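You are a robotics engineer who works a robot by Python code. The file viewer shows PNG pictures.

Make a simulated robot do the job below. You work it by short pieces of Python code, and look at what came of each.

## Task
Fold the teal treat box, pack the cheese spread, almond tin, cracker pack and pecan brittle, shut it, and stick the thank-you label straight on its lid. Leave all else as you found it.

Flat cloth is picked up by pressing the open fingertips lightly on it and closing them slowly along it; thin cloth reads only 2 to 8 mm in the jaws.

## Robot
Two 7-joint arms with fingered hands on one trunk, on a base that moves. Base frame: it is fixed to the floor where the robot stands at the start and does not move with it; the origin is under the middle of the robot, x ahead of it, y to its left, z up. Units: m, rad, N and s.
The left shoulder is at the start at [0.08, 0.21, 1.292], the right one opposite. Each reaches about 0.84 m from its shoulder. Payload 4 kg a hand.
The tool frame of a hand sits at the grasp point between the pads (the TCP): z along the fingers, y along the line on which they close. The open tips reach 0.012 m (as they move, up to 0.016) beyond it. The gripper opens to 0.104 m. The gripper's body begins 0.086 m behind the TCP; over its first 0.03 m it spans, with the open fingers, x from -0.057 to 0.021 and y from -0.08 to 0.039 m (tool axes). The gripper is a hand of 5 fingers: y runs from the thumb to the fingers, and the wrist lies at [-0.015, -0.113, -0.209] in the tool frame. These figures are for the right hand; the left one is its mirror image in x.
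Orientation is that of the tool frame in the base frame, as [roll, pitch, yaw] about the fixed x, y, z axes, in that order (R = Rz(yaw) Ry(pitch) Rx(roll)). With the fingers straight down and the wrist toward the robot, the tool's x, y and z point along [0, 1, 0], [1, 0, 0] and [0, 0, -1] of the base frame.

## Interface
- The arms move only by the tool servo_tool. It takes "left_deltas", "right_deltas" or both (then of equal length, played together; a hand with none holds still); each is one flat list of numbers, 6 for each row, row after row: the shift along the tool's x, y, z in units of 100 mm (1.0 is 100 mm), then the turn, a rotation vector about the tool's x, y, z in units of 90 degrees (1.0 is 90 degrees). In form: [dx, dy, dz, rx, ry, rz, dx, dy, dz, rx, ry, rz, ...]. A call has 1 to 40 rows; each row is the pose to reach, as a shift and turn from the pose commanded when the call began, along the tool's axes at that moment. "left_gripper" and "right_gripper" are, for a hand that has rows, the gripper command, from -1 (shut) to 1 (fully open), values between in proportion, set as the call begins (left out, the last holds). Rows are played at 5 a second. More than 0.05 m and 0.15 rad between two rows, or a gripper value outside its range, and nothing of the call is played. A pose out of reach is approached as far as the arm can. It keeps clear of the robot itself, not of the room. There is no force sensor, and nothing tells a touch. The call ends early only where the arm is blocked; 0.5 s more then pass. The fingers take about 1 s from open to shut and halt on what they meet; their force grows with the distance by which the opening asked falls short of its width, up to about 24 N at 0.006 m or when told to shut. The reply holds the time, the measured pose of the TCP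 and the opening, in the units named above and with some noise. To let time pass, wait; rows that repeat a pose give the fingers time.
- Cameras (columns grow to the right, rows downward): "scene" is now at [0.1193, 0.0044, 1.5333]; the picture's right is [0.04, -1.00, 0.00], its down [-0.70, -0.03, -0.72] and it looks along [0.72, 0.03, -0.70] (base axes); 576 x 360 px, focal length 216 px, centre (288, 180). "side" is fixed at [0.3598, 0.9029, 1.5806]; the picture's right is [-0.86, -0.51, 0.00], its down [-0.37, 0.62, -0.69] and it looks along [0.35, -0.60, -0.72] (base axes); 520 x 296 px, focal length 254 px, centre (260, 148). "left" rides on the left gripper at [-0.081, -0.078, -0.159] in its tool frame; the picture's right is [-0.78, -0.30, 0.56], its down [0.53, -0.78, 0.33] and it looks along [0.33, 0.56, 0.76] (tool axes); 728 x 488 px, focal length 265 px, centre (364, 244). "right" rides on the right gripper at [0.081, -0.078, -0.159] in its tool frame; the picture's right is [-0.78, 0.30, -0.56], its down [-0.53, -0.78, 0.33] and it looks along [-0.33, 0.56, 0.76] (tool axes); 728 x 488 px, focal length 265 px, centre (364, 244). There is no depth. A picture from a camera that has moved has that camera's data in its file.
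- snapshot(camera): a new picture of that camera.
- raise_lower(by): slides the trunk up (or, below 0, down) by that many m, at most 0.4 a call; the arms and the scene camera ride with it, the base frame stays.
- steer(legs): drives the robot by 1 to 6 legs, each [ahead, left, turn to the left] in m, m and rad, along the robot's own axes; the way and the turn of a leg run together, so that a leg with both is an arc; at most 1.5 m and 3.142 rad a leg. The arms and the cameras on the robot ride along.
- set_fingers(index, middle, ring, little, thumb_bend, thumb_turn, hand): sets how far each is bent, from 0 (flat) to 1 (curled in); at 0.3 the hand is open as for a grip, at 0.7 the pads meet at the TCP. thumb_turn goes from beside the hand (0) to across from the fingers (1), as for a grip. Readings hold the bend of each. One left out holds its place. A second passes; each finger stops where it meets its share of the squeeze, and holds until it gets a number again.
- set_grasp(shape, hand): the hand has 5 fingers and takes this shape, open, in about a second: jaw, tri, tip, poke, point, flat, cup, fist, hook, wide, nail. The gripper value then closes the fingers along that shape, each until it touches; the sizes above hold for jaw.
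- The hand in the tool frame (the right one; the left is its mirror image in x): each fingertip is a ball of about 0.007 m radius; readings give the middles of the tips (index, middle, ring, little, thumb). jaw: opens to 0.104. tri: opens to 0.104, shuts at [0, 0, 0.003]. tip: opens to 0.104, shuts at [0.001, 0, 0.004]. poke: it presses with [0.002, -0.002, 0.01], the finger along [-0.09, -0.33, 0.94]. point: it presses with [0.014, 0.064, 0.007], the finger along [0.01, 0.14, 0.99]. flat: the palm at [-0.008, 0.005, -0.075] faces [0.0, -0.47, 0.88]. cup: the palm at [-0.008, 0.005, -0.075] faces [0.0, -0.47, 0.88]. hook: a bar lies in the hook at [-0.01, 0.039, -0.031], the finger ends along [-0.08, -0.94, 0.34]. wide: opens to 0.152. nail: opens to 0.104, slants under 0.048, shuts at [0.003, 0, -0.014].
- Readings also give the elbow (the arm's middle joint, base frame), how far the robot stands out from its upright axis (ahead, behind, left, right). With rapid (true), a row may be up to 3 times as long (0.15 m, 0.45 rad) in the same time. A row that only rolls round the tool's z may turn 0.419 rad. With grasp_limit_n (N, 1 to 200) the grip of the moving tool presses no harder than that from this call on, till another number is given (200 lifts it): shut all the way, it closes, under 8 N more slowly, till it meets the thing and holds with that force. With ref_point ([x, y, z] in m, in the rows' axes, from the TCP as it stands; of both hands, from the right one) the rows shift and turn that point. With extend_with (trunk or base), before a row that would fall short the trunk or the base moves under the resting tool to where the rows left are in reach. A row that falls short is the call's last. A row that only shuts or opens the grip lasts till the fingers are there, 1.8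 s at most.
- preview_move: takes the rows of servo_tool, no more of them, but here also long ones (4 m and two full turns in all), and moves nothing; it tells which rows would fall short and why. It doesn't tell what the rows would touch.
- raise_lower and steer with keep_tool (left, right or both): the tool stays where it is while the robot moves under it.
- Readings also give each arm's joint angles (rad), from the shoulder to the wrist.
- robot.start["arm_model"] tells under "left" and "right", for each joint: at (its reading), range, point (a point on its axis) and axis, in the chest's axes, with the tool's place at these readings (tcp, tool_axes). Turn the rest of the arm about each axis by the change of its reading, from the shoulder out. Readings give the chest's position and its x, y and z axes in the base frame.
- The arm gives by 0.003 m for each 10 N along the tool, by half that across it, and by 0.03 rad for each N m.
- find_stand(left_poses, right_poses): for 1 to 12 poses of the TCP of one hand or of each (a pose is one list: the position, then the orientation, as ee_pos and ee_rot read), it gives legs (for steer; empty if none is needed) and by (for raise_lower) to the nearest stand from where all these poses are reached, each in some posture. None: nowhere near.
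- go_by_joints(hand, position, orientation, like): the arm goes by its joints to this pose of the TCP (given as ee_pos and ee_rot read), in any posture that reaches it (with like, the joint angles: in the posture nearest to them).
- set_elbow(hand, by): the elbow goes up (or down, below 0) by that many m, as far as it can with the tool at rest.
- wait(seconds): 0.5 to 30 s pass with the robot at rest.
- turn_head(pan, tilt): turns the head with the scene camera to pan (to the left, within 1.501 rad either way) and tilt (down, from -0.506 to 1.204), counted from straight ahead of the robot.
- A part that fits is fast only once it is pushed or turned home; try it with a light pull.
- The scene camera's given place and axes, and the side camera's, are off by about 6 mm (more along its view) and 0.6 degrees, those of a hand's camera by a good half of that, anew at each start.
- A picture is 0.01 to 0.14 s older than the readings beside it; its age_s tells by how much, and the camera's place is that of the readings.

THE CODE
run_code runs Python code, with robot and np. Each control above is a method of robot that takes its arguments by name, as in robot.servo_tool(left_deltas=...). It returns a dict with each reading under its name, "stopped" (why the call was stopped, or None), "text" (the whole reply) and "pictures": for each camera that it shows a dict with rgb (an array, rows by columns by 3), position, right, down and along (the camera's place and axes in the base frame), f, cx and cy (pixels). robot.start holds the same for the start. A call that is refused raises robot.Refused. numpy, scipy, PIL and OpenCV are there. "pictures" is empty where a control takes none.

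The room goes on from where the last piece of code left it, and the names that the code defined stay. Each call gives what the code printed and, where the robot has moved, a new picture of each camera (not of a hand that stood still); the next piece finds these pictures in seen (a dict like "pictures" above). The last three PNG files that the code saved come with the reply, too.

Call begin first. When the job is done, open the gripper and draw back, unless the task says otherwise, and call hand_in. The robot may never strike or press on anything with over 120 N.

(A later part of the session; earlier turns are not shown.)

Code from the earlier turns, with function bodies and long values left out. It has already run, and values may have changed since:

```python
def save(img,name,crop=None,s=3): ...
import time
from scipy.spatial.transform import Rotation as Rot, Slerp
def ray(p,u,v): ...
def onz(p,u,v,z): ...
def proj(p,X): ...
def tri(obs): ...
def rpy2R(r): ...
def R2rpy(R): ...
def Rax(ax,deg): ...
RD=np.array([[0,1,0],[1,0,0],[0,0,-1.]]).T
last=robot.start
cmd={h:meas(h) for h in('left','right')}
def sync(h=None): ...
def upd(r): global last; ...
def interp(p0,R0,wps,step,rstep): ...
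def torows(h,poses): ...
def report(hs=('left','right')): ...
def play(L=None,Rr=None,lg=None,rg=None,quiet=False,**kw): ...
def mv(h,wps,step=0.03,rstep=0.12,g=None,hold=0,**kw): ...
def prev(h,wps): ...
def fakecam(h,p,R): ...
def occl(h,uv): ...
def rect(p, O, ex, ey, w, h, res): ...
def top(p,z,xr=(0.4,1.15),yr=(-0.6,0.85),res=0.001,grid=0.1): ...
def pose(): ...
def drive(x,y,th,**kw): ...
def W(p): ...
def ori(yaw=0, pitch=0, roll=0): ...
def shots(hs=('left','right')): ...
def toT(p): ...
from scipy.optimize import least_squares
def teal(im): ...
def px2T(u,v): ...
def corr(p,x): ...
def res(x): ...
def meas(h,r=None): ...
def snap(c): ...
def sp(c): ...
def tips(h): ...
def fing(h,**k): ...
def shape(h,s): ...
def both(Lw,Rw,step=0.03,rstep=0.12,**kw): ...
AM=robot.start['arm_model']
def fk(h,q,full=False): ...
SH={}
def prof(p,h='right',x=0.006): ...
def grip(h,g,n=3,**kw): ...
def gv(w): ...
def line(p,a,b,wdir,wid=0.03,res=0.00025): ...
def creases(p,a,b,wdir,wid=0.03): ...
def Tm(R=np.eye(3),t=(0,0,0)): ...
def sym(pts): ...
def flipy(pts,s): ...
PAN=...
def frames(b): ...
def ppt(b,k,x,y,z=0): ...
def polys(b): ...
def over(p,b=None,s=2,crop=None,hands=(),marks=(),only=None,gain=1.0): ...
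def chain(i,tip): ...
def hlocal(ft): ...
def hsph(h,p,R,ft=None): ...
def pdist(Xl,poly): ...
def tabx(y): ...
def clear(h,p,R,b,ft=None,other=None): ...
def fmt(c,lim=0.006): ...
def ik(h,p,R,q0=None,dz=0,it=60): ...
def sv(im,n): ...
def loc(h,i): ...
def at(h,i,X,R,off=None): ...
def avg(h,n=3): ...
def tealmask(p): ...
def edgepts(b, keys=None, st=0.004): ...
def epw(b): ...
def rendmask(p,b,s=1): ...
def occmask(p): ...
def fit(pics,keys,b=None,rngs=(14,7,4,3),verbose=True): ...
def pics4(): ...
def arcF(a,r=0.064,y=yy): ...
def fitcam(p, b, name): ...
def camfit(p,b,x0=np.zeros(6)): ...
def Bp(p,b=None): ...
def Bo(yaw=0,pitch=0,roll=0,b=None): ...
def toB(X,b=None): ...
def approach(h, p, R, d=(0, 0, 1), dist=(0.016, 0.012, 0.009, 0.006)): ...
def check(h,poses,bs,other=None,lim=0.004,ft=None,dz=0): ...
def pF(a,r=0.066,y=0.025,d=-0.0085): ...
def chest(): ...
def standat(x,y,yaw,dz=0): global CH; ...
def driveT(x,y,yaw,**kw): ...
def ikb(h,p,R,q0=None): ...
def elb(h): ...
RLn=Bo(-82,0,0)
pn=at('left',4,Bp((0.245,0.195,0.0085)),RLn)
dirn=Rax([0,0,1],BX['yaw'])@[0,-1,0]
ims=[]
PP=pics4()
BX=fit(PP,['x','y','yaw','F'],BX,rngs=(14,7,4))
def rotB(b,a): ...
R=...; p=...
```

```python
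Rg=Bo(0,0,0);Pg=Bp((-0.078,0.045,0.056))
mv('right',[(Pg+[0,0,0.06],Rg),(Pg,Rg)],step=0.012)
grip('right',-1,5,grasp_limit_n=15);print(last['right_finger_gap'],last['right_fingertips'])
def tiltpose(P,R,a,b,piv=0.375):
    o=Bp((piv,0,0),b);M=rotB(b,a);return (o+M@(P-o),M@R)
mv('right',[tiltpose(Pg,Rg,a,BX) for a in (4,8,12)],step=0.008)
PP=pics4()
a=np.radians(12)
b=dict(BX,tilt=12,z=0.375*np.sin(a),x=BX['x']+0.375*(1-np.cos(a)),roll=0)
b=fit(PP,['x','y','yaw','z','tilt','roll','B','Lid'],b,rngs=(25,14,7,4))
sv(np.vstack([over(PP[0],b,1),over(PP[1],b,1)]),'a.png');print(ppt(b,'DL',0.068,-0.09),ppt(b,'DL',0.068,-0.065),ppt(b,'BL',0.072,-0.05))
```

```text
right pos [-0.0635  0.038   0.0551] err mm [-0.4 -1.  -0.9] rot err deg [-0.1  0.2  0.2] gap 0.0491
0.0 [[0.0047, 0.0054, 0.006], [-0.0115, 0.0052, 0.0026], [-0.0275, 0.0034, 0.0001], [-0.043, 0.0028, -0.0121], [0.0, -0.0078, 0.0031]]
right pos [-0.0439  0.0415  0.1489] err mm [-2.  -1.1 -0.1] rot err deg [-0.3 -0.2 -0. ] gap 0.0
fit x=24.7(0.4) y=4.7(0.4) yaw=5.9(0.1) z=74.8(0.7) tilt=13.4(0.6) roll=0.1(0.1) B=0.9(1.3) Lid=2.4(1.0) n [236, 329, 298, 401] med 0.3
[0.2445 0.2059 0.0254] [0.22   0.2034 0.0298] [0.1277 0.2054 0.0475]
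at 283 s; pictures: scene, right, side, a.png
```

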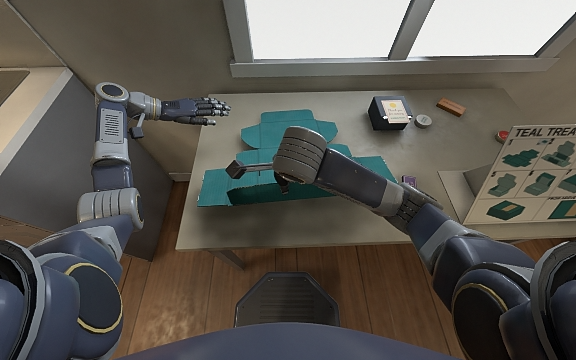

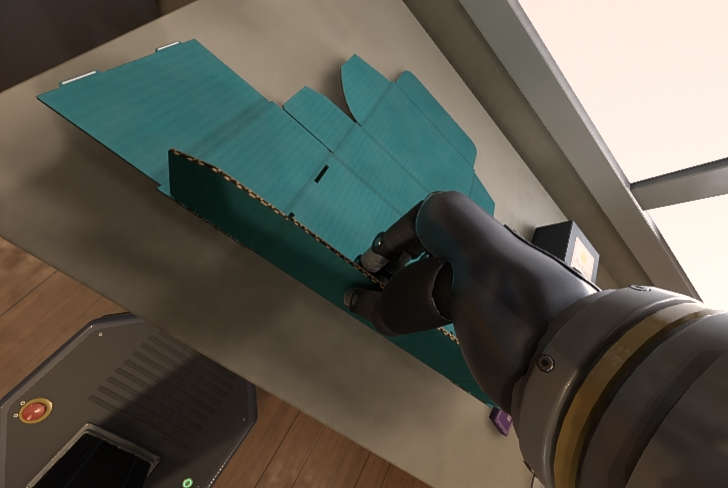

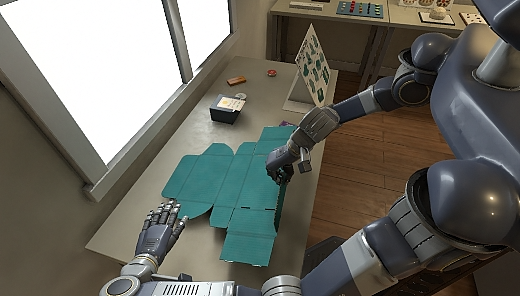

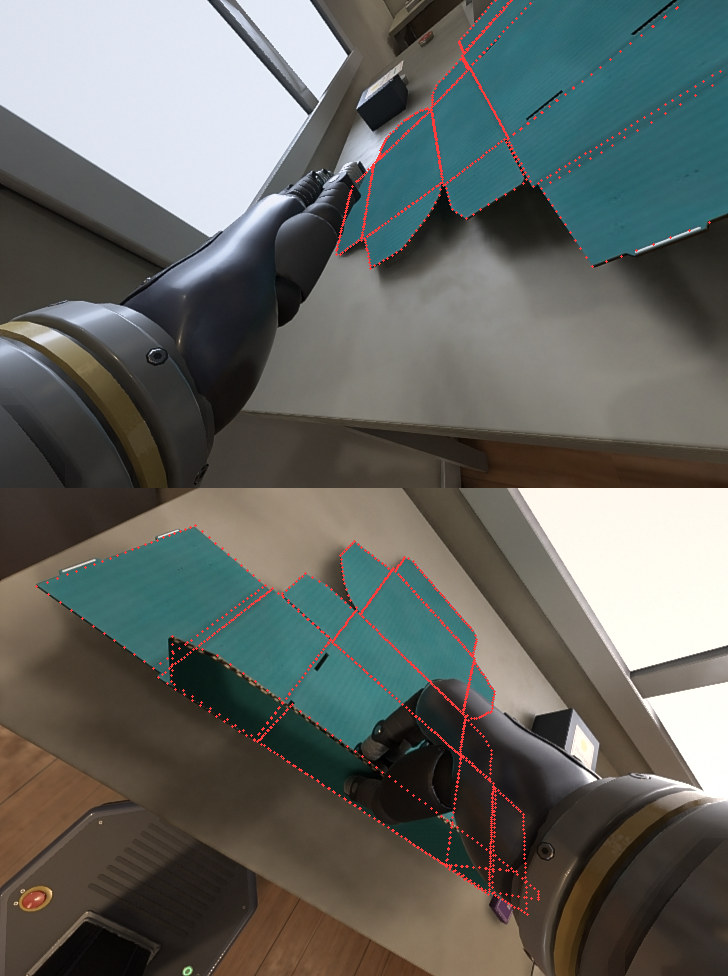

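```python
mv('right',[tiltpose(Pg,Rg,a,BX) for a in (15,19)],step=0.008)
PP=pics4()
a=np.radians(19)
bl=fit(PP,['x','y','yaw','z','tilt','roll','B','Lid'],dict(b,tilt=20.4,z=0.118,x=b['x']+0.012),rngs=(25,14,7,4))
print(ppt(bl,'DL',0.068,-0.118),ppt(bl,'DL',0.068,-0.065),ppt(bl,'BL',0.072,-0.05),ppt(bl,'Lid',0,0.11))
RLf=ori(-62,18,0)
dL=Rax([0,0,1],-62)@[1,0,0]
Xe=np.array([0.215,0.105,0.0125])
check('left',[at('left',1,Xe-dL*s,RLf) for s in (0.14,0.10,0.07,0.04,0.02,0)],[bl]*6,hsph('right',*meas('right')),0.008)
```

```text
right pos [-0.0225  0.0463  0.1996] err mm [-1.6  0.3 -0.8] rot err deg [-0.1  0.1  0.1] gap 0.0
fit x=36.3(0.4) y=7.8(0.4) yaw=5.3(0.1) z=118.8(0.8) tilt=20.5(0.4) roll=0.2(0.1) B=0.9(1.0) Lid=2.6(0.9) n [233, 329, 250, 387] med 0.32
[0.277  0.2085 0.0328] [0.2266 0.2038 0.0483] [0.1371 0.207  0.0768] [0.1709 0.1308 0.0671]
  [ 0.123  0.284 -0.038] ik 0.000/0.60 table/middle3:5 table/ring3:7 table/index3:8
  [ 0.135  0.246 -0.038] ik 0.000/0.69 table/middle3:5 table/ring3:7 table/index3:8
  [ 0.145  0.217 -0.038] ik 0.000/0.75 table/middle3:5 table/ring3:7 table/index3:8
  [ 0.155  0.189 -0.038] ik 0.000/0.82 IL/cam:-1 IL/wrist:4 table/middle3:5 table/ring3:7 table/index3:8
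  [ 0.161  0.17  -0.038] ik 0.000/0.86 IL/cam:-5 IL/wrist:-2 table/middle3:5 table/ring3:7 table/index3:8
  [ 0.167  0.151 -0.038] ik 0.000/0.87 IL/cam:-8 IL/wrist:-5 DL/little1:1 DL/ring1:3 DL/little2:4 BL/palm:4 table/middle3:5 table/ring3:7 DL/middle1:7 table/index3:8 BL/index1:8
at 285 s; pictures: scene, right, side
```

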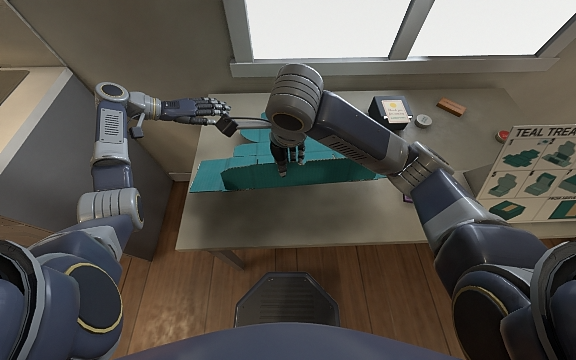

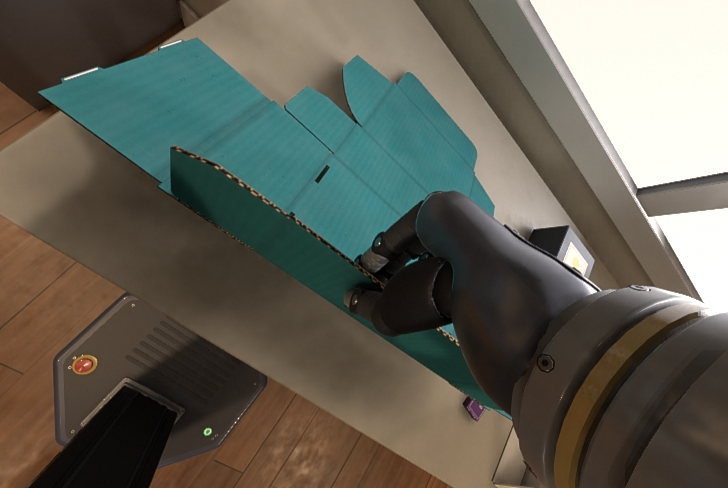

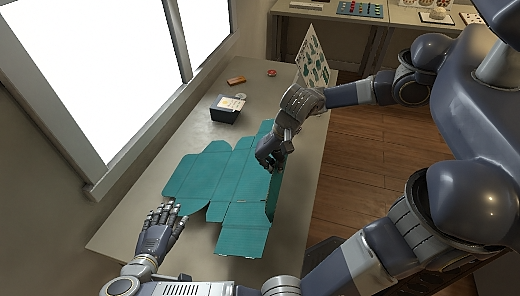

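```python
oth=hsph('right',*meas('right'))
for yw,Xe in [(-70,(0.225,0.12,0.012)),(-73,(0.22,0.115,0.012))]:
    RLf=ori(yw,18,0);dL=Rax([0,0,1],yw)@[1,0,0];Xe=np.array(Xe);print(yw)
    check('left',[at('left',1,Xe-dL*s,RLf) for s in (0.12,0.07,0.03,0)],[bl]*4,oth,0.008)
    for Bn in (12,16,20):
        print(Bn,fmt(clear('left',*at('left',1,Xe,RLf),dict(BX,yaw=5.3,B=Bn,DL=12)),0.004))
```

```text
-70
  [ 0.17   0.287 -0.039] ik 0.000/0.49 table/middle3:5 table/ring3:7 table/index3:7
  [ 0.179  0.238 -0.039] ik 0.000/0.54 table/middle3:5 table/ring3:7 table/index3:7
  [ 0.187  0.198 -0.039] ik 0.000/0.55 table/middle3:5 table/ring3:7 table/index3:7
  [ 0.192  0.169 -0.039] ik 0.000/0.54 IL/cam:-17 DL/little1:-4 DL/ring1:-3 DL/little2:-2 DL/middle1:2 table/middle3:5 DL/little3:5 DL/ring2:6 table/ring3:7 DL/index1:7 table/index3:7
12 DL/ring1:-9 DL/middle1:-9 Lid/index3:-7 DL/middle2:-7 DL/index2:-7 DL/index3:-7 Lid/index2:-6 DL/ring2:-2 BL/thumb3:-2 BL/thumb2:-2 DL/little1:-2 Lid/middle2:-0 DL/little2:1 Lid/middle3:1 DL/middle3:1 DL/index1:2 DL/thumb3:2
16 DL/index2:-8 DL/middle1:-7 BL/thumb3:-7 BL/thumb2:-7 DL/index1:-6 DL/index3:-3 Lid/index3:-3 Lid/index2:-3 DL/ring1:-3 DL/thumb3:1 DL/middle2:2
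20 BL/thumb2:-9 BL/thumb3:-8 DL/index1:-7 DL/index2:-5 DL/middle1:-0 Lid/index2:3 DL/thumb3:4
-73
  [ 0.175  0.285 -0.039] ik 0.000/0.36 table/middle3:5 table/ring3:7 table/index3:7
  [ 0.182  0.235 -0.039] ik 0.000/0.44 table/middle3:5 table/ring3:7 table/index3:7
  [ 0.187  0.196 -0.039] ik 0.000/0.47 table/middle3:5 table/ring3:7 DL/little2:7 table/index3:7 DL/ring1:8 DL/little3:8
  [ 0.191  0.166 -0.039] ik 0.000/0.47 IL/cam:-15 DL/little1:-6 DL/ring1:-3 DL/little2:-2 DL/middle1:2 table/middle3:5 DL/little3:6 table/ring3:7 table/index3:7 DL/index1:7 DL/ring2:7
12 DL/ring1:-9 DL/middle1:-9 DL/middle2:-8 Lid/index3:-8 Lid/index2:-5 DL/index2:-5 DL/index3:-5 DL/little1:-5 DL/ring2:-4 Lid/middle2:-3 BL/thumb3:-1 BL/thumb2:-1 DL/little2:-1 Lid/middle3:-0 DL/middle3:1 DL/index1:3 DL/ring3:3
16 DL/index2:-9 DL/middle1:-8 BL/thumb3:-6 BL/thumb2:-6 Lid/index2:-5 Lid/index3:-5 DL/index3:-5 DL/index1:-5 DL/ring1:-4 DL/middle2:0 DL/thumb3:4 DL/palm:4 DL/little1:4
20 BL/thumb2:-10 BL/thumb3:-9 DL/index1:-8 DL/index2:-7 DL/middle1:-2 Lid/index2:0 Lid/index3:3 DL/index3:3 DL/ring1:4
at 285 s; pictures: none, as the robot has not moved
```

```python
RLf=ori(-71,18,0);dL=Rax([0,0,1],-71)@[1,0,0];Xe=np.array((0.225,0.12,0.012))
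p0=at('left',1,Xe-dL*0.13,RLf)
mv('left',[(p0[0]+[0,0,0.05],RLf)],step=0.02,quiet=True)
approach('left',*p0)
mv('left',[p0,at('left',1,Xe-dL*0.028,RLf)],step=0.008)
pl=snap('left');sv(over(pl,bl,1),'a.png')
mv('right',[tiltpose(Pg,Rg,a,BX) for a in (15,12,8,4)]+[(Pg+[-0.003,0,0.001],Bo(0,3,0))],step=0.008)
grip('right',gv(0.05),4)
PP=pics4()
b=fit(PP,['x','y','yaw','z','tilt','roll','B','Lid','DL'],dict(BX,yaw=5.5,tilt=-6,z=0.008,roll=0),rngs=(25,14,7,4))
sv(np.vstack([over(PP[0],b,1),over(PP[1],b,1)]),'b.png')
```

```text
left bias mm [ 0.9  1.  -0.3] sd [0.5 0.4 0.6]
left pos [ 0.1752  0.2333 -0.0386] err mm [-0.   0.7  0.2] rot err deg [ 0.  0. -0.] gap 0.0958
right pos [-0.0671  0.0378  0.0569] err mm [-1.  -1.2 -0.1] rot err deg [-0.1 -0.   0.1] gap 0.0
fit x=18.1(0.5) y=0.6(0.4) yaw=6.2(0.1) z=16.3(0.6) tilt=-2.9(0.5) roll=5.3(0.1) B=-0.4(1.2) Lid=1.1(1.0) DL=0.8(1.5) n [244, 285, 280, 360] med 0.26
at 300 s; pictures: scene, right, left, side, a.png, b.png
```

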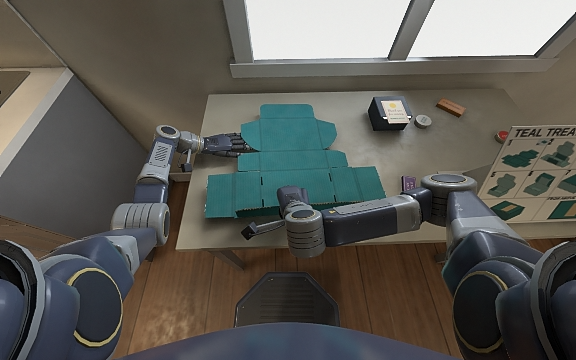

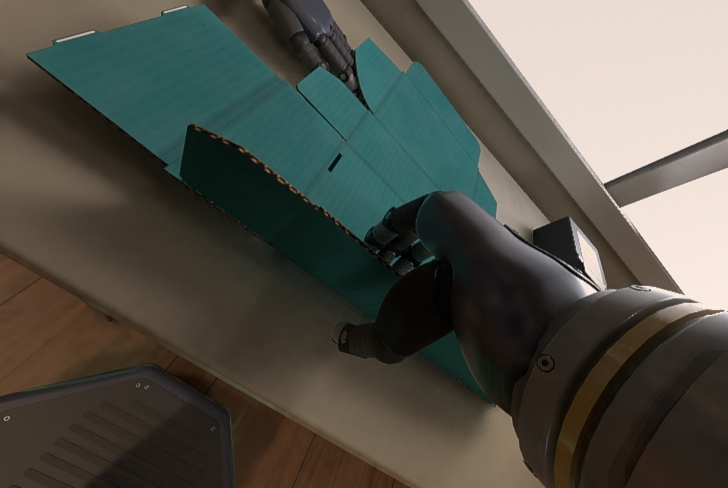

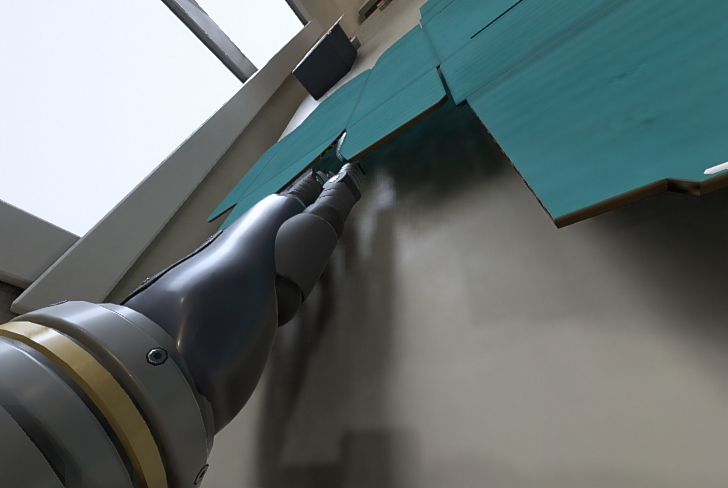

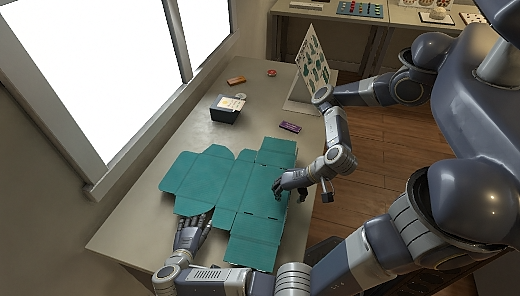

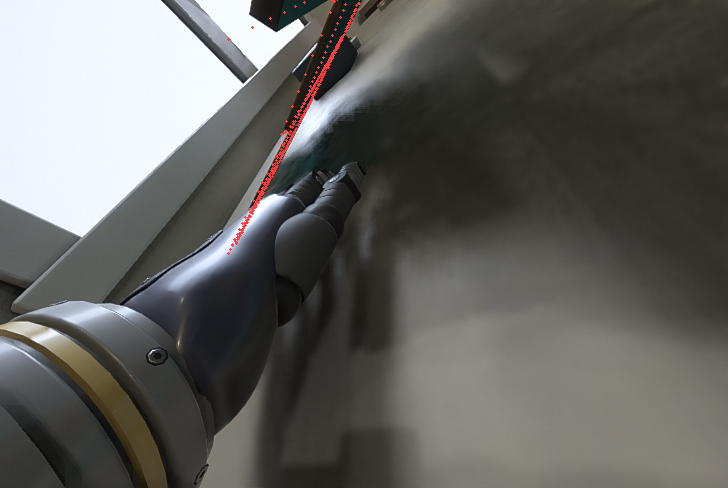

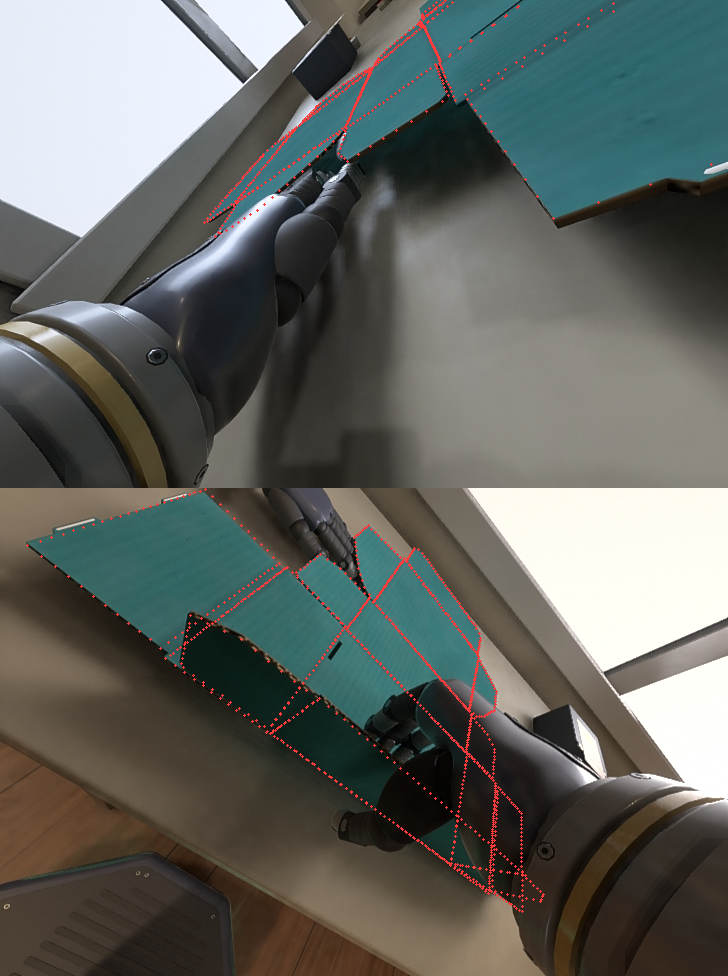

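```python
BX=dict(BX,x=b['x'],y=b['y'],yaw=b['yaw'],F=88)
ftj=SH[('jaw',0.03)][1]
def minclr(h,p,R,bs,ft=None,skip=('base','table')):
    m=0.012;w=None
    for bb in bs:
        for k,v in clear(h,p,R,bb,ft=ft).items():
            if k[0] not in skip and v<m: m=v;w=k
    return m,w
bs=[dict(BX,B=a,Lid=6) for a in (100,123)]
ftc=np.array(last['right_fingertips'])
for nm,ft in(('0.03',ftj),('0.05',ftc)):
  for yw in (0,20,40):
    for x in (-0.03,-0.02,-0.01,0.0):
        m,w=minclr('right',Bp((x,0.06,0.012)),Bo(yw,0,0),bs,ft);print(nm,yw,x,round(m*1000),w)
```

```text
0.03 0 -0.03 -7 ('T', np.str_('wrist'))
0.03 0 -0.02 -16 ('T', np.str_('wrist'))
0.03 0 -0.01 -24 ('T', np.str_('wrist'))
0.03 0 0.0 -32 ('T', np.str_('wrist'))
0.03 20 -0.03 -18 ('T', np.str_('wrist'))
0.03 20 -0.02 -26 ('T', np.str_('wrist'))
0.03 20 -0.01 -34 ('T', np.str_('wrist'))
0.03 20 0.0 -41 ('T', np.str_('wrist'))
0.03 40 -0.03 -37 ('T', np.str_('wrist'))
0.03 40 -0.02 -45 ('T', np.str_('wrist'))
0.03 40 -0.01 -46 ('T', np.str_('wrist'))
0.03 40 0.0 -39 ('Lid', np.str_('wrist'))
0.05 0 -0.03 -11 ('F', np.str_('thumb2'))
0.05 0 -0.02 -16 ('T', np.str_('wrist'))
0.05 0 -0.01 -24 ('T', np.str_('wrist'))
0.05 0 0.0 -32 ('T', np.str_('wrist'))
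0.05 20 -0.03 -18 ('T', np.str_('wrist'))
0.05 20 -0.02 -26 ('T', np.str_('wrist'))
0.05 20 -0.01 -34 ('T', np.str_('wrist'))
0.05 20 0.0 -41 ('T', np.str_('wrist'))
0.05 40 -0.03 -37 ('T', np.str_('wrist'))
0.05 40 -0.02 -45 ('T', np.str_('wrist'))
0.05 40 -0.01 -46 ('T', np.str_('wrist'))
0.05 40 0.0 -39 ('Lid', np.str_('wrist'))
at 300 s; pictures: none, as the robot has not moved
```

```python
fttip=np.array([[-0.0003,0.058,0.0025],[-0.009,-0.004,-0.047],[-0.025,-0.007,-0.055],[-0.036,-0.008,-0.061],[0,-0.06,0.002]])
ft4=ftj.copy();ft4[4]=SH['flat'][1][4]
shapes={'jaw03':ftj,'poke':SH['poke'][1],'tip':fttip,'point':SH['point'][1]}
def sdist(S,b,skip=('base',)):
    F=frames(b);m=1;w=None
    for k in PAN:
        if k in skip: continue
        d=(pdist((S[:,:3]-F[k][:3,3])@F[k][:3,:3],PAN[k][3])-S[:,3]-0.001).min()
        if d<m:m,w=d,k
    return m,w
rng=np.random.default_rng(1);res_=[]
bs=[dict(BX,B=123,Lid=6)]
for i in range(2500):
    nm=list(shapes)[i%4];ft=shapes[nm]
    if nm=='tip': yw=rng.uniform(50,95);pt=0;rl=rng.uniform(-40,0)
    else: yw=rng.uniform(-10,70);pt=rng.uniform(-15,30);rl=rng.uniform(-35,15)
    R=Bo(yw,0,0)@(RD.T@ori(0,pt,0)@RD.T@ori(0,0,rl)) if False else Bo(yw,pt,rl)
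    x=rng.uniform(-0.03,0.04)
    p=Bp((x,0.07,0.0093))-R@ft[0]
    S,N=hsph('right',p,R,ft)
    if (S[:,2]-S[:,3]).min()<0.0005: continue
    m,w=sdist(S,bs[0],('base','EL','ER','SL','SR','IL','IR'));res_.append((m,nm,round(yw),round(pt),round(rl),round(x,3),w))
res_.sort(key=lambda r:-r[0])
for nm in shapes:
    for r in [r for r in res_ if r[1]==nm][:4]: print(round(r[0]*1000),r[1:])
```

```text
-5 ('jaw03', 68, -8, -35, -0.016, 'F')
-5 ('jaw03', 0, 3, -4, -0.006, 'Lid')
-7 ('jaw03', -9, 3, -30, -0.005, 'Lid')
-7 ('jaw03', 39, 0, -29, -0.007, 'Lid')
-3 ('poke', -6, 12, -5, -0.018, 'F')
-4 ('poke', 13, 15, 9, -0.017, 'F')
-4 ('poke', 28, 18, 5, -0.021, 'F')
-6 ('poke', 17, 11, 2, -0.021, 'F')
3 ('tip', 50, 0, -15, -0.017, 'F')
1 ('tip', 54, 0, -12, -0.026, 'T')
1 ('tip', 52, 0, -11, -0.026, 'T')
1 ('tip', 58, 0, -16, -0.024, 'F')
0 ('point', -10, 1, -18, 0.027, 'Lid')
0 ('point', 14, 4, 2, 0.022, 'F')
-1 ('point', 14, 4, 6, 0.021, 'F')
-1 ('point', 19, 3, 6, 0.021, 'T')
at 300 s; pictures: none, as the robot has not moved
```

```python
p,R=cmd['right'];mv('right',[(p+[0,0,0.055],R)],step=0.012,quiet=True)
grip('right',gv(0.03),4)
RRh=Bo(0,0,0);PRh=Bp((0.02,0.055,0.0135))
mv('right',[(PRh+[0,0,0.10],RRh),(PRh+[0,0,0.045],RRh)],step=0.015)
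mv('right',[(PRh,RRh),(PRh-[0,0,0.004],RRh)],step=0.004);print(tips('right'))
PP=pics4()
b=fit(PP,['x','y','yaw','B','Lid','DL','BL'],dict(BX,B=8,Lid=3,DL=8),rngs=(25,14,7,4))
sv(np.vstack([over(PP[0],b,1),over(PP[1],b,1)]),'b.png')
```

```text
right pos [0.0309 0.0569 0.0574] err mm [-1.2 -0.5 -1.1] rot err deg [-0.   0.1  0.3] gap 0.0308
right pos [0.0322 0.0555 0.0148] err mm [ 0.1 -1.9  5.3] rot err deg [ 0.1 -0.1  0.1] gap 0.0314
[[0.0536 0.0644 0.0107]
 [0.0541 0.0479 0.0106]
 [0.0574 0.0313 0.0149]
 [0.0611 0.0158 0.0263]
 [0.0096 0.0524 0.0118]]
fit x=18.0(0.4) y=1.6(0.6) yaw=5.8(0.1) B=14.0(0.6) Lid=-0.5(0.8) DL=12.5(1.2) BL=15.9(0.5) n [239, 236, 332, 356] med 0.33
at 309 s; pictures: scene, right, side, b.png
```

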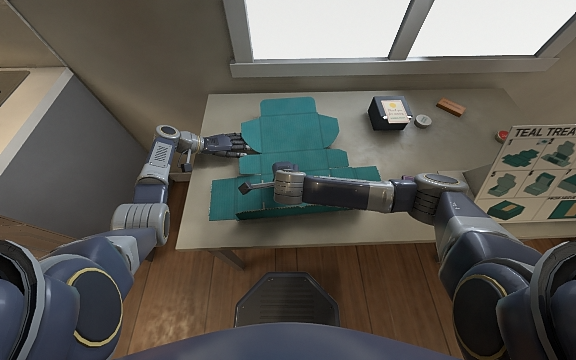

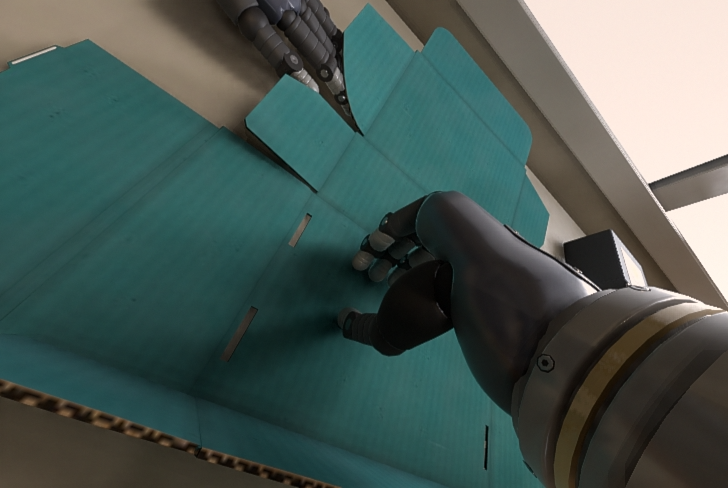

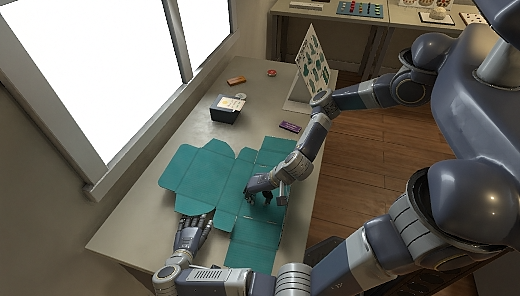

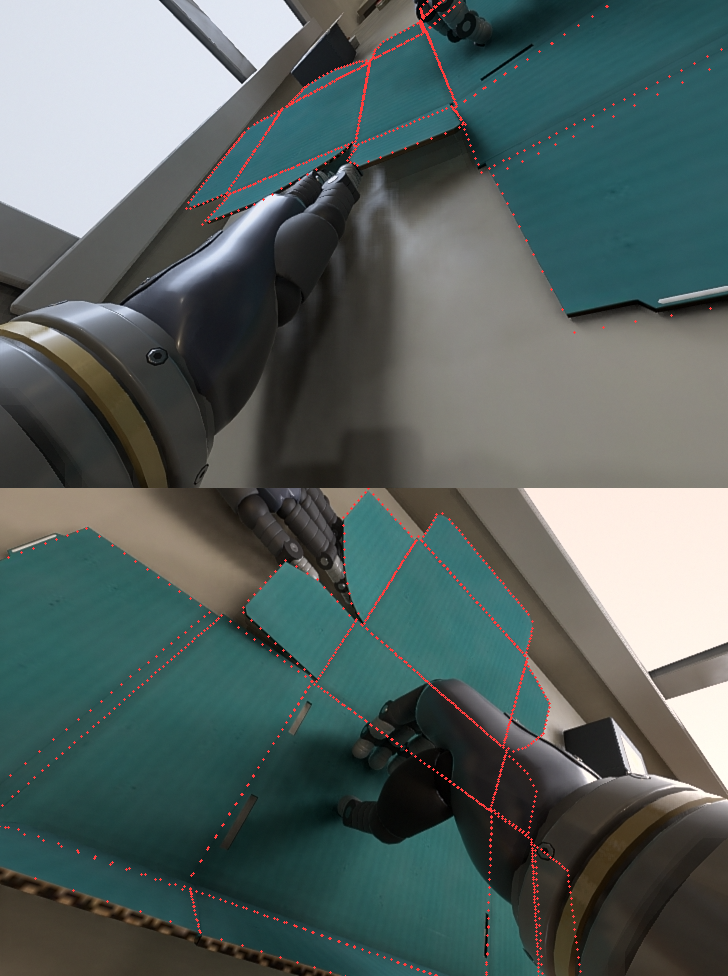

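```python
from scipy.optimize import minimize
def sall(S,F,skip=()):
    d=np.full(len(S),1.0)
    for k in PAN:
        if k in skip: continue
        Xl=(S[:,:3]-F[k][:3,3])@F[k][:3,:3];m=abs(Xl[:,2])<S[:,3]+0.025
        if m.any(): d[m]=np.minimum(d[m],pdist(Xl[m],PAN[k][3])-S[m,3]-0.001)
    return d
OBST=[]  # (centre, half sizes, yaw) boxes
def sobst(S):
    d=np.hypot(np.maximum(np.maximum(tabx(S[:,1])-S[:,0],S[:,1]-0.40),0),np.maximum(S[:,2],0))-S[:,3]
    for c,hs,yw in OBST:
        Xl=abs((S[:,:3]-c)@Rax([0,0,1],yw))-hs
        d=np.minimum(d,np.linalg.norm(np.maximum(Xl,0),axis=1)+np.minimum(Xl.max(1),0)-S[:,3])
    return d
OBST+=[(np.array([0.55,0,0.45]),np.array([0.11,2,0.34]),2.2),(np.array([0.6,0,0.0]),np.array([0.11,2,0.34]),2.2)]
def optR(h,off,X,b,R0,ft=None,other=None,Rpref=None,q0=None,mg=0.005,tipr=0.016,wik=1.0,wrot=1.0,wpref=0.3,skip=()):
    F=frames(b) if b is not None else None;off=np.array(off)
    S0,N=hsph(h,np.zeros(3),np.eye(3),ft);far=np.linalg.norm(S0[:,:3]-off,axis=1)
    mar=np.where(np.isin(N,['wrist','cam']),0.015,np.clip((far-tipr)*0.12,0,mg));act=far>0.008
    q0=np.array(last[h+'_joint angles']) if q0 is None else q0
    rg=np.array(AM[h]['range']);c0,C=chest()
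    def pose(q):
        p,R=fk(h,q);return c0+C@p,C@R
    def f(q):
        p,R,pts,_=fk(h,q,True);p=c0+C@p;R=C@R;e=(p+R@off-X)
        S=S0.copy();S[:,:3]=(S0[:,:3]-off)@R.T+X
        r=[e*2000]
        if F is not None: r.append(np.minimum(sall(S,F,skip)-mar,0)*act*400)
        r.append(np.minimum(sobst(S)-mar*1.3,0)*act*600)
        pts=pts@C.T+c0;A=np.array([list(pts[5]*(1-t)+pts[3]*t)+[0.055+0.01*t] for t in np.linspace(0,1,6)])
        r.append(np.minimum(sobst(A)-0.03,0)*300)
        if F is not None: r.append(np.minimum(sall(A,F)-0.01,0)*300)
        if other is not None:
            S2=other[0][::3];SA=np.vstack([S[::3],A]);D=(np.linalg.norm(SA[:,None,:3]-S2[None,:,:3],axis=2)-SA[:,None,3]-S2[None,:,3]).min(1)
            r.append(np.minimum(D-0.02,0)*300)
        r.append(np.minimum(np.minimum(q-rg[:,0],rg[:,1]-q)-0.3,0)*20*wik)
        r.append(Rot.from_matrix(R@R0.T).as_rotvec()*2*wrot)
        if Rpref is not None: r.append(Rot.from_matrix(R@Rpref.T).as_rotvec()*2*wpref)
        r.append((q-q0)*0.15)
        return np.concatenate(r)
    qs=ik(h,X-R0@off,R0,q0,it=15)[0]
    s=least_squares(f,qs,max_nfev=25,diff_step=None)
    p,R=pose(s.x);U,_,Vt=np.linalg.svd(R);R=U@Vt
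    return R,s.x,s.cost
def optpath(h,off,Xs,bs,R0,ft=None,other=None,show=True,lim=0.003,**kw):
    out=[];q=None
    for X,b in zip(Xs,bs):
        R0,q,c=optR(h,off,np.array(X),b,R0,ft,other,q0=q,**kw);p=X-R0@np.array(off);out.append((p,R0))
        if show:
            rg=np.array(AM[h]['range'])
            print(toB(X).round(3),'ypr',ypr(R0),'lim %.2f'%np.minimum(q-rg[:,0],rg[:,1]-q).min(),'c%.1f'%c,fmt(clear(h,p,R0,b,ft=ft,other=other),lim))
    return out
def ypr(R,b=None):
    b=b or BX;e=Rot.from_matrix(Rax([0,0,1],-b['yaw'])@R@RD.T).as_euler('ZYX',degrees=True);return [int(round(e[0])),int(round(-e[1])),int(round(e[2]))]
def hfull(h):
    S,N=hsph(h,*meas(h));c0,C=chest();pts=fk(h,last[h+'_joint angles'],True)[2]@C.T+c0
    A=np.array([list(pts[5]*(1-t)+pts[3]*t)+[0.05] for t in np.linspace(0,1,18)])
    return np.vstack([S,A]),np.concatenate([N,['arm']*len(A)])
BX=dict(b,B=0,Lid=0,DL=0,BL=0)
X0=tips('left')[1];F=frames(b)['B'];print((X0-F[:3,3])@F[:3,:3],ypr(meas('left')[1]))
As=[20,26,32,40,50,60,70,80,90]
Xs=[ppt(dict(BX,B=a),'B',0.135,y,d) for a,y,d in zip(As,[0.12,0.11,0.10,0.09,0.085,0.085,0.085,0.085,0.085],[-0.025,-0.018,-0.012,-0.009,-0.009,-0.009,-0.009,-0.009,-0.009])]
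t0=time.time()
path=optpath('left',loc('left',1),Xs,[dict(BX,B=a,DL=dl,BL=dl) for a,dl in zip(As,[12,10,8,6,5,5,5,5,5])],meas('left')[1],other=hfull('right'));print(time.time()-t0)
```

```text
[ 0.1313  0.1261 -0.0252] [-77, 18, 0]
[0.212 0.12  0.024] ypr [-96, 20, 23] lim 0.28 c2.7 DL/index2:2 DL/index1:2
[0.206 0.11  0.044] ypr [-99, 26, 27] lim 0.17 c43.5 DL/index1:-5 DL/index2:-5 DL/index3:-0 DL/middle1:1 DL/ring1:2
[0.197 0.1   0.062] ypr [-51, 28, -45] lim 0.26 c23.6 DL/middle1:-1 DL/middle2:-0 DL/index1:1 DL/middle3:1 Lid/middle3:2 Lid/index3:2 DL/index3:3 DL/index2:3
[0.186 0.09  0.081] ypr [-52, 29, -50] lim 0.21 c38.9 DL/middle2:-2 DL/middle1:-2 Lid/middle3:-2 Lid/middle2:-2 DL/middle3:-2 DL/index1:0
[0.17  0.085 0.099] ypr [-63, 40, -34] lim 0.30 c35.7 DL/index1:-2 DL/middle2:-1 Lid/middle2:-1 Lid/middle3:-1 DL/middle1:-1 DL/middle3:1 DL/index2:2
[0.152 0.085 0.113] ypr [-71, 46, -21] lim 0.41 c33.1 DL/index1:-2 DL/middle2:-1 Lid/middle2:-1 Lid/middle3:-1 DL/middle1:-1 DL/middle3:1 DL/index2:2
[0.131 0.085 0.125] ypr [-81, 50, -6] lim 0.42 c31.6 DL/index1:-2 DL/middle2:-1 Lid/middle2:-1 Lid/middle3:-1 DL/middle1:-0 DL/middle3:1 DL/index2:2
[0.109 0.085 0.132] ypr [-93, 51, 10] lim 0.42 c30.9 DL/index1:-2 DL/middle2:-1 Lid/middle2:-1 Lid/middle3:-1 DL/middle1:-0 DL/middle3:1 DL/index2:2
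[0.085 0.085 0.136] ypr [-105, 50, 26] lim 0.42 c30.6 DL/index1:-2 DL/middle2:-1 Lid/middle2:-1 Lid/middle3:-1 DL/middle1:-0 DL/middle3:1 DL/index2:2 other palm/index3:30
4.3782854080200195
at 309 s; pictures: none, as the robot has not moved
```

```python
tab=[(18,-78,19,0.12,-0.024),(24,-80,23,0.112,-0.019),(30,-82,28,0.104,-0.014),(38,-85,34,0.095,-0.011),(46,-87,39,0.09,-0.010),(55,-88,43,0.088,-0.010),(65,-88,45,0.088,-0.010)]
poses=[];bs=[]
for a,yw,pt,y,d in tab:
    R=rotB(BX,-(a-14)*0.8)@Bo(yw,pt,0)
    poses.append(at('left',1,ppt(dict(BX,B=a),'B',0.135,y,d),R));bs.append(dict(BX,B=a,DL=10,BL=10))
check('left',poses,bs,hfull('right'),0.004)
for p,R in poses:
    S,N=hsph('left',p,R);d=sobst(S);print(round(d.min()*1000),N[d.argmin()],end='; ')
```

```text
[ 0.185  0.209 -0.031] ik 0.000/0.51 DL/index2:-9 DL/index1:-5 DL/index3:-3 DL/middle1:-1 BL/thumb3:1 DL/middle2:2 DL/ring1:3
  [ 0.19   0.198 -0.02 ] ik 0.000/0.51 DL/index2:-9 DL/index3:-7 DL/middle1:-4 DL/index1:-4 DL/middle2:-1 BL/thumb3:-0 DL/ring1:1 BL/thumb2:3 DL/ring2:4
  [ 0.193  0.186 -0.01 ] ik 0.000/0.46 DL/index3:-7 DL/index2:-7 DL/middle1:-6 Lid/index3:-3 DL/index1:-3 DL/middle2:-3 BL/thumb3:-1 DL/ring1:0 DL/middle3:1 BL/thumb2:2 DL/ring2:3 Lid/middle3:3
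  [0.197 0.171 0.002] ik 0.000/0.34 DL/index3:-7 Lid/index3:-6 DL/index1:-6 DL/index2:-5 DL/middle1:-3 DL/middle2:-2 DL/middle3:-1 Lid/middle2:-1 Lid/middle3:-1 BL/thumb3:0 BL/thumb2:3 Lid/index2:4
  [0.198 0.16  0.015] ik 0.000/0.24 DL/index1:-9 Lid/index3:-7 DL/index3:-7 DL/index2:-7 Lid/middle2:-1 Lid/middle3:-1 DL/middle3:-1 DL/middle2:-1 Lid/index2:0 DL/middle1:1 DL/thumb3:2 BL/thumb3:2
  [0.196 0.153 0.03 ] ik 0.000/0.24 DL/index1:-9 DL/index2:-9 Lid/index3:-8 DL/index3:-7 Lid/index2:-2 Lid/middle2:1 Lid/middle3:1 DL/middle2:1 DL/middle3:1 DL/thumb3:1 BL/thumb3:2 DL/middle1:4
  [0.188 0.15  0.047] ik 0.000/0.34 DL/index2:-9 DL/index1:-8 Lid/index3:-8 DL/index3:-7 Lid/index2:-2 Lid/middle2:1 Lid/middle3:1 DL/thumb3:1 DL/middle3:2 DL/middle2:2 BL/thumb3:2
13 middle3; 27 thumb2; 34 thumb2; 31 cam; 18 cam; 9 cam; 6 cam;
at 309 s; pictures: none, as the robot has not moved
```

```python
tab=[(20,-78,19,0.13,-0.017),(26,-80,22,0.122,-0.015),(32,-83,26,0.114,-0.013),(40,-86,30,0.105,-0.012),(48,-89,34,0.098,-0.011),(56,-91,37,0.095,-0.011)]
poses=[];bs=[]
for a,yw,pt,y,d in tab:
    R=rotB(BX,-(a-14)*0.8)@Bo(yw,pt,0)
    poses.append(at('left',0,ppt(dict(BX,B=a),'B',0.115,y,d),R));bs.append(dict(BX,B=a,DL=12,BL=10))
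check('left',poses,bs,hfull('right'),0.002)
mn=[]
for p,R in poses:
    S,N=hsph('left',p,R);d=sobst(S);mn.append(d.min());print(round(d.min()*1000),N[d.argmin()],end='; ')
if min(mn)>0.008:
    mv('left',poses,step=0.005,rstep=0.05);report(['right'])
    PP=pics4()
    b=fit(PP,['x','y','yaw','B','Lid','DL','BL'],dict(BX,B=52,Lid=5,DL=12,BL=10),rngs=(25,14,7,4))
    sv(np.vstack([over(PP[0],b,1),over(PP[1],b,1)]),'b.png')
```

```text
[ 0.189  0.213 -0.03 ] ik 0.000/0.51 DL/index2:-4 DL/index1:-3
  [ 0.194  0.202 -0.02 ] ik 0.000/0.52 DL/index1:-7 DL/index2:-7 DL/index3:0
  [ 0.199  0.19  -0.01 ] ik 0.000/0.46 DL/index1:-7 DL/index2:-7 DL/index3:-2
  [0.203 0.176 0.004] ik 0.000/0.43 DL/index1:-7 DL/index2:-7 DL/index3:-4 Lid/index3:-0
  [0.205 0.164 0.019] ik 0.000/0.40 DL/index1:-5 DL/index2:-5 DL/index3:-5 Lid/index3:-3 Lid/index2:-3
  [0.203 0.156 0.034] ik 0.000/0.43 DL/index2:-4 DL/index3:-4 Lid/index3:-4 Lid/index2:-4 DL/index1:-3
14 middle3; 26 thumb2; 32 thumb2; 40 thumb2; 35 cam; 32 cam; left pos [0.2056 0.1772 0.0353] err mm [ 1.4 -0.4  1.6] rot err deg [ 0.2  0.  -0.1] gap 0.0
right pos [0.0311 0.0571 0.0149] err mm [-1.  -0.3  5.4] rot err deg [ 0.2 -0.1  0.2] gap 0.0298
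fit x=10.3(0.5) y=-3.1(0.6) yaw=5.1(0.1) B=52.5(0.6) Lid=4.7(0.9) DL=6.6(1.5) BL=2.3(0.5) n [304, 128, 315, 308] med 0.37
at 314 s; pictures: scene, left, side, b.png
```

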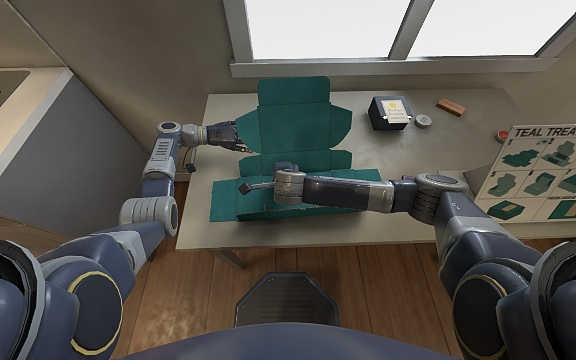

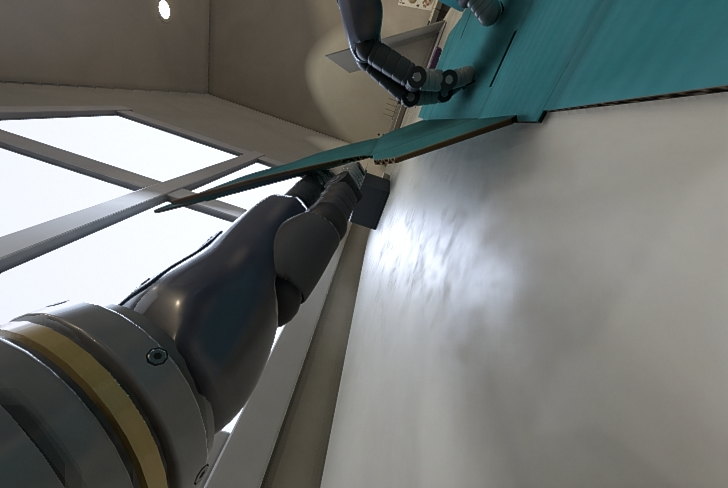

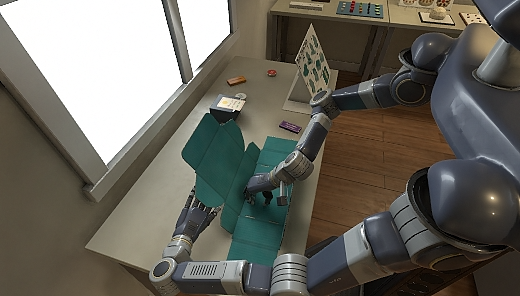

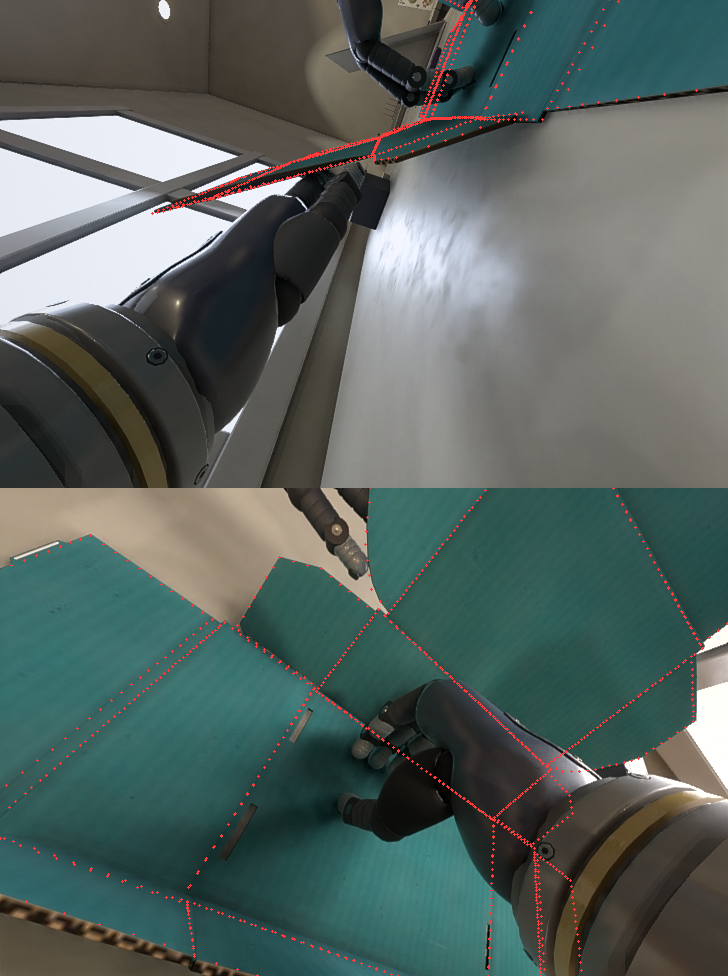

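```python
BX=dict(b,B=0,Lid=0,DL=0,BL=0)
X0=tips('left')[0];F=frames(b)['B'];print((X0-F[:3,3])@F[:3,:3],ypr(meas('left')[1]),toB(tips('right')[1]))
As=[60,70,80,90,100,110,117,124]
Xs=[ppt(dict(BX,B=a),'B',0.115,0.095,-0.008+0.037*np.sin(np.radians(5))) for a in As]
path=optpath('left',loc('left',0),Xs,[dict(BX,B=a,Lid=5,DL=8,BL=2) for a in As],meas('left')[1],other=hfull('right'),mg=0.002,wrot=3)
```

```text
[ 0.1212  0.1005 -0.0085] [-113, 29, 39] [0.0484 0.0481 0.0109]
[0.138 0.095 0.098] ypr [-120, 28, 32] lim 0.22 c12.2 DL/index3:-4 DL/index2:-4 Lid/index3:-4 Lid/index2:-4 DL/thumb3:-1 DL/index1:-1
[0.12  0.095 0.107] ypr [-126, 24, 31] lim 0.29 c1.2 DL/index3:-2 DL/index2:-2 Lid/index3:-2 Lid/index2:-2 DL/thumb3:1
[0.101 0.095 0.113] ypr [-129, 24, 32] lim 0.30 c0.1 Lid/index3:-0 DL/index3:1 DL/index2:1 Lid/index2:1 DL/thumb3:2
[0.081 0.095 0.116] ypr [-131, 23, 32] lim 0.30 c0.0 Lid/index3:-0 DL/thumb3:2 DL/index3:3 DL/index2:3 Lid/index2:3 other index1/index3:27
[0.061 0.095 0.115] ypr [-133, 22, 32] lim 0.30 c0.0 Lid/index3:-0 DL/thumb3:2 other index1/middle3:14
[0.042 0.095 0.111] ypr [-140, 19, 47] lim 0.33 c3.3 Lid/index3:-0 DL/thumb3:1 other palm/middle3:4
[0.028 0.095 0.106] ypr [-143, 11, 60] lim 0.29 c4.0 other palm/middle3:-2 Lid/index3:-0 DL/thumb3:1 DL/index3:2 DL/index2:3 Lid/index2:3
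[0.016 0.095 0.099] ypr [-144, 14, 60] lim 0.28 c9.2 other palm/middle3:-9 DL/thumb3:-2 Lid/index3:-0 DL/index3:3
at 314 s; pictures: none, as the robot has not moved
```

```python
pL52=cmd['left']
mv('left',path[:3],step=0.008,rstep=0.08)
mv('left',[path[1],path[0],pL52],step=0.01,rstep=0.1)
p,R=cmd['right'];mv('right',[(p+[0,0,0.015],R)],step=0.006)
PP=pics4()
b=fit(PP,['x','y','yaw','B','Lid','DL','BL'],dict(BX,B=52,Lid=0,DL=2,BL=0),rngs=(25,14,7,4))
sv(np.vstack([over(PP[0],b,1),over(PP[1],b,1)]),'b.png')
```

```text
left pos [0.168  0.1552 0.0625] err mm [0.2 0.3 0.9] rot err deg [-0.   0.1  0.1] gap 0.096
left pos [0.2039 0.1771 0.0345] err mm [-0.3 -0.5  0.8] rot err deg [-0.1  0.1  0.3] gap 0.096
right pos [0.0319 0.0563 0.0234] err mm [-0.2 -1.1 -1.1] rot err deg [-0.1  0.2  0.2] gap 0.0292
fit x=4.8(0.6) y=-6.3(0.6) yaw=7.8(0.1) B=49.0(0.5) Lid=2.4(0.7) DL=0.6(1.3) BL=3.0(1.1) n [281, 139, 338, 327] med 0.46
at 320 s; pictures: scene, right, side, b.png
```

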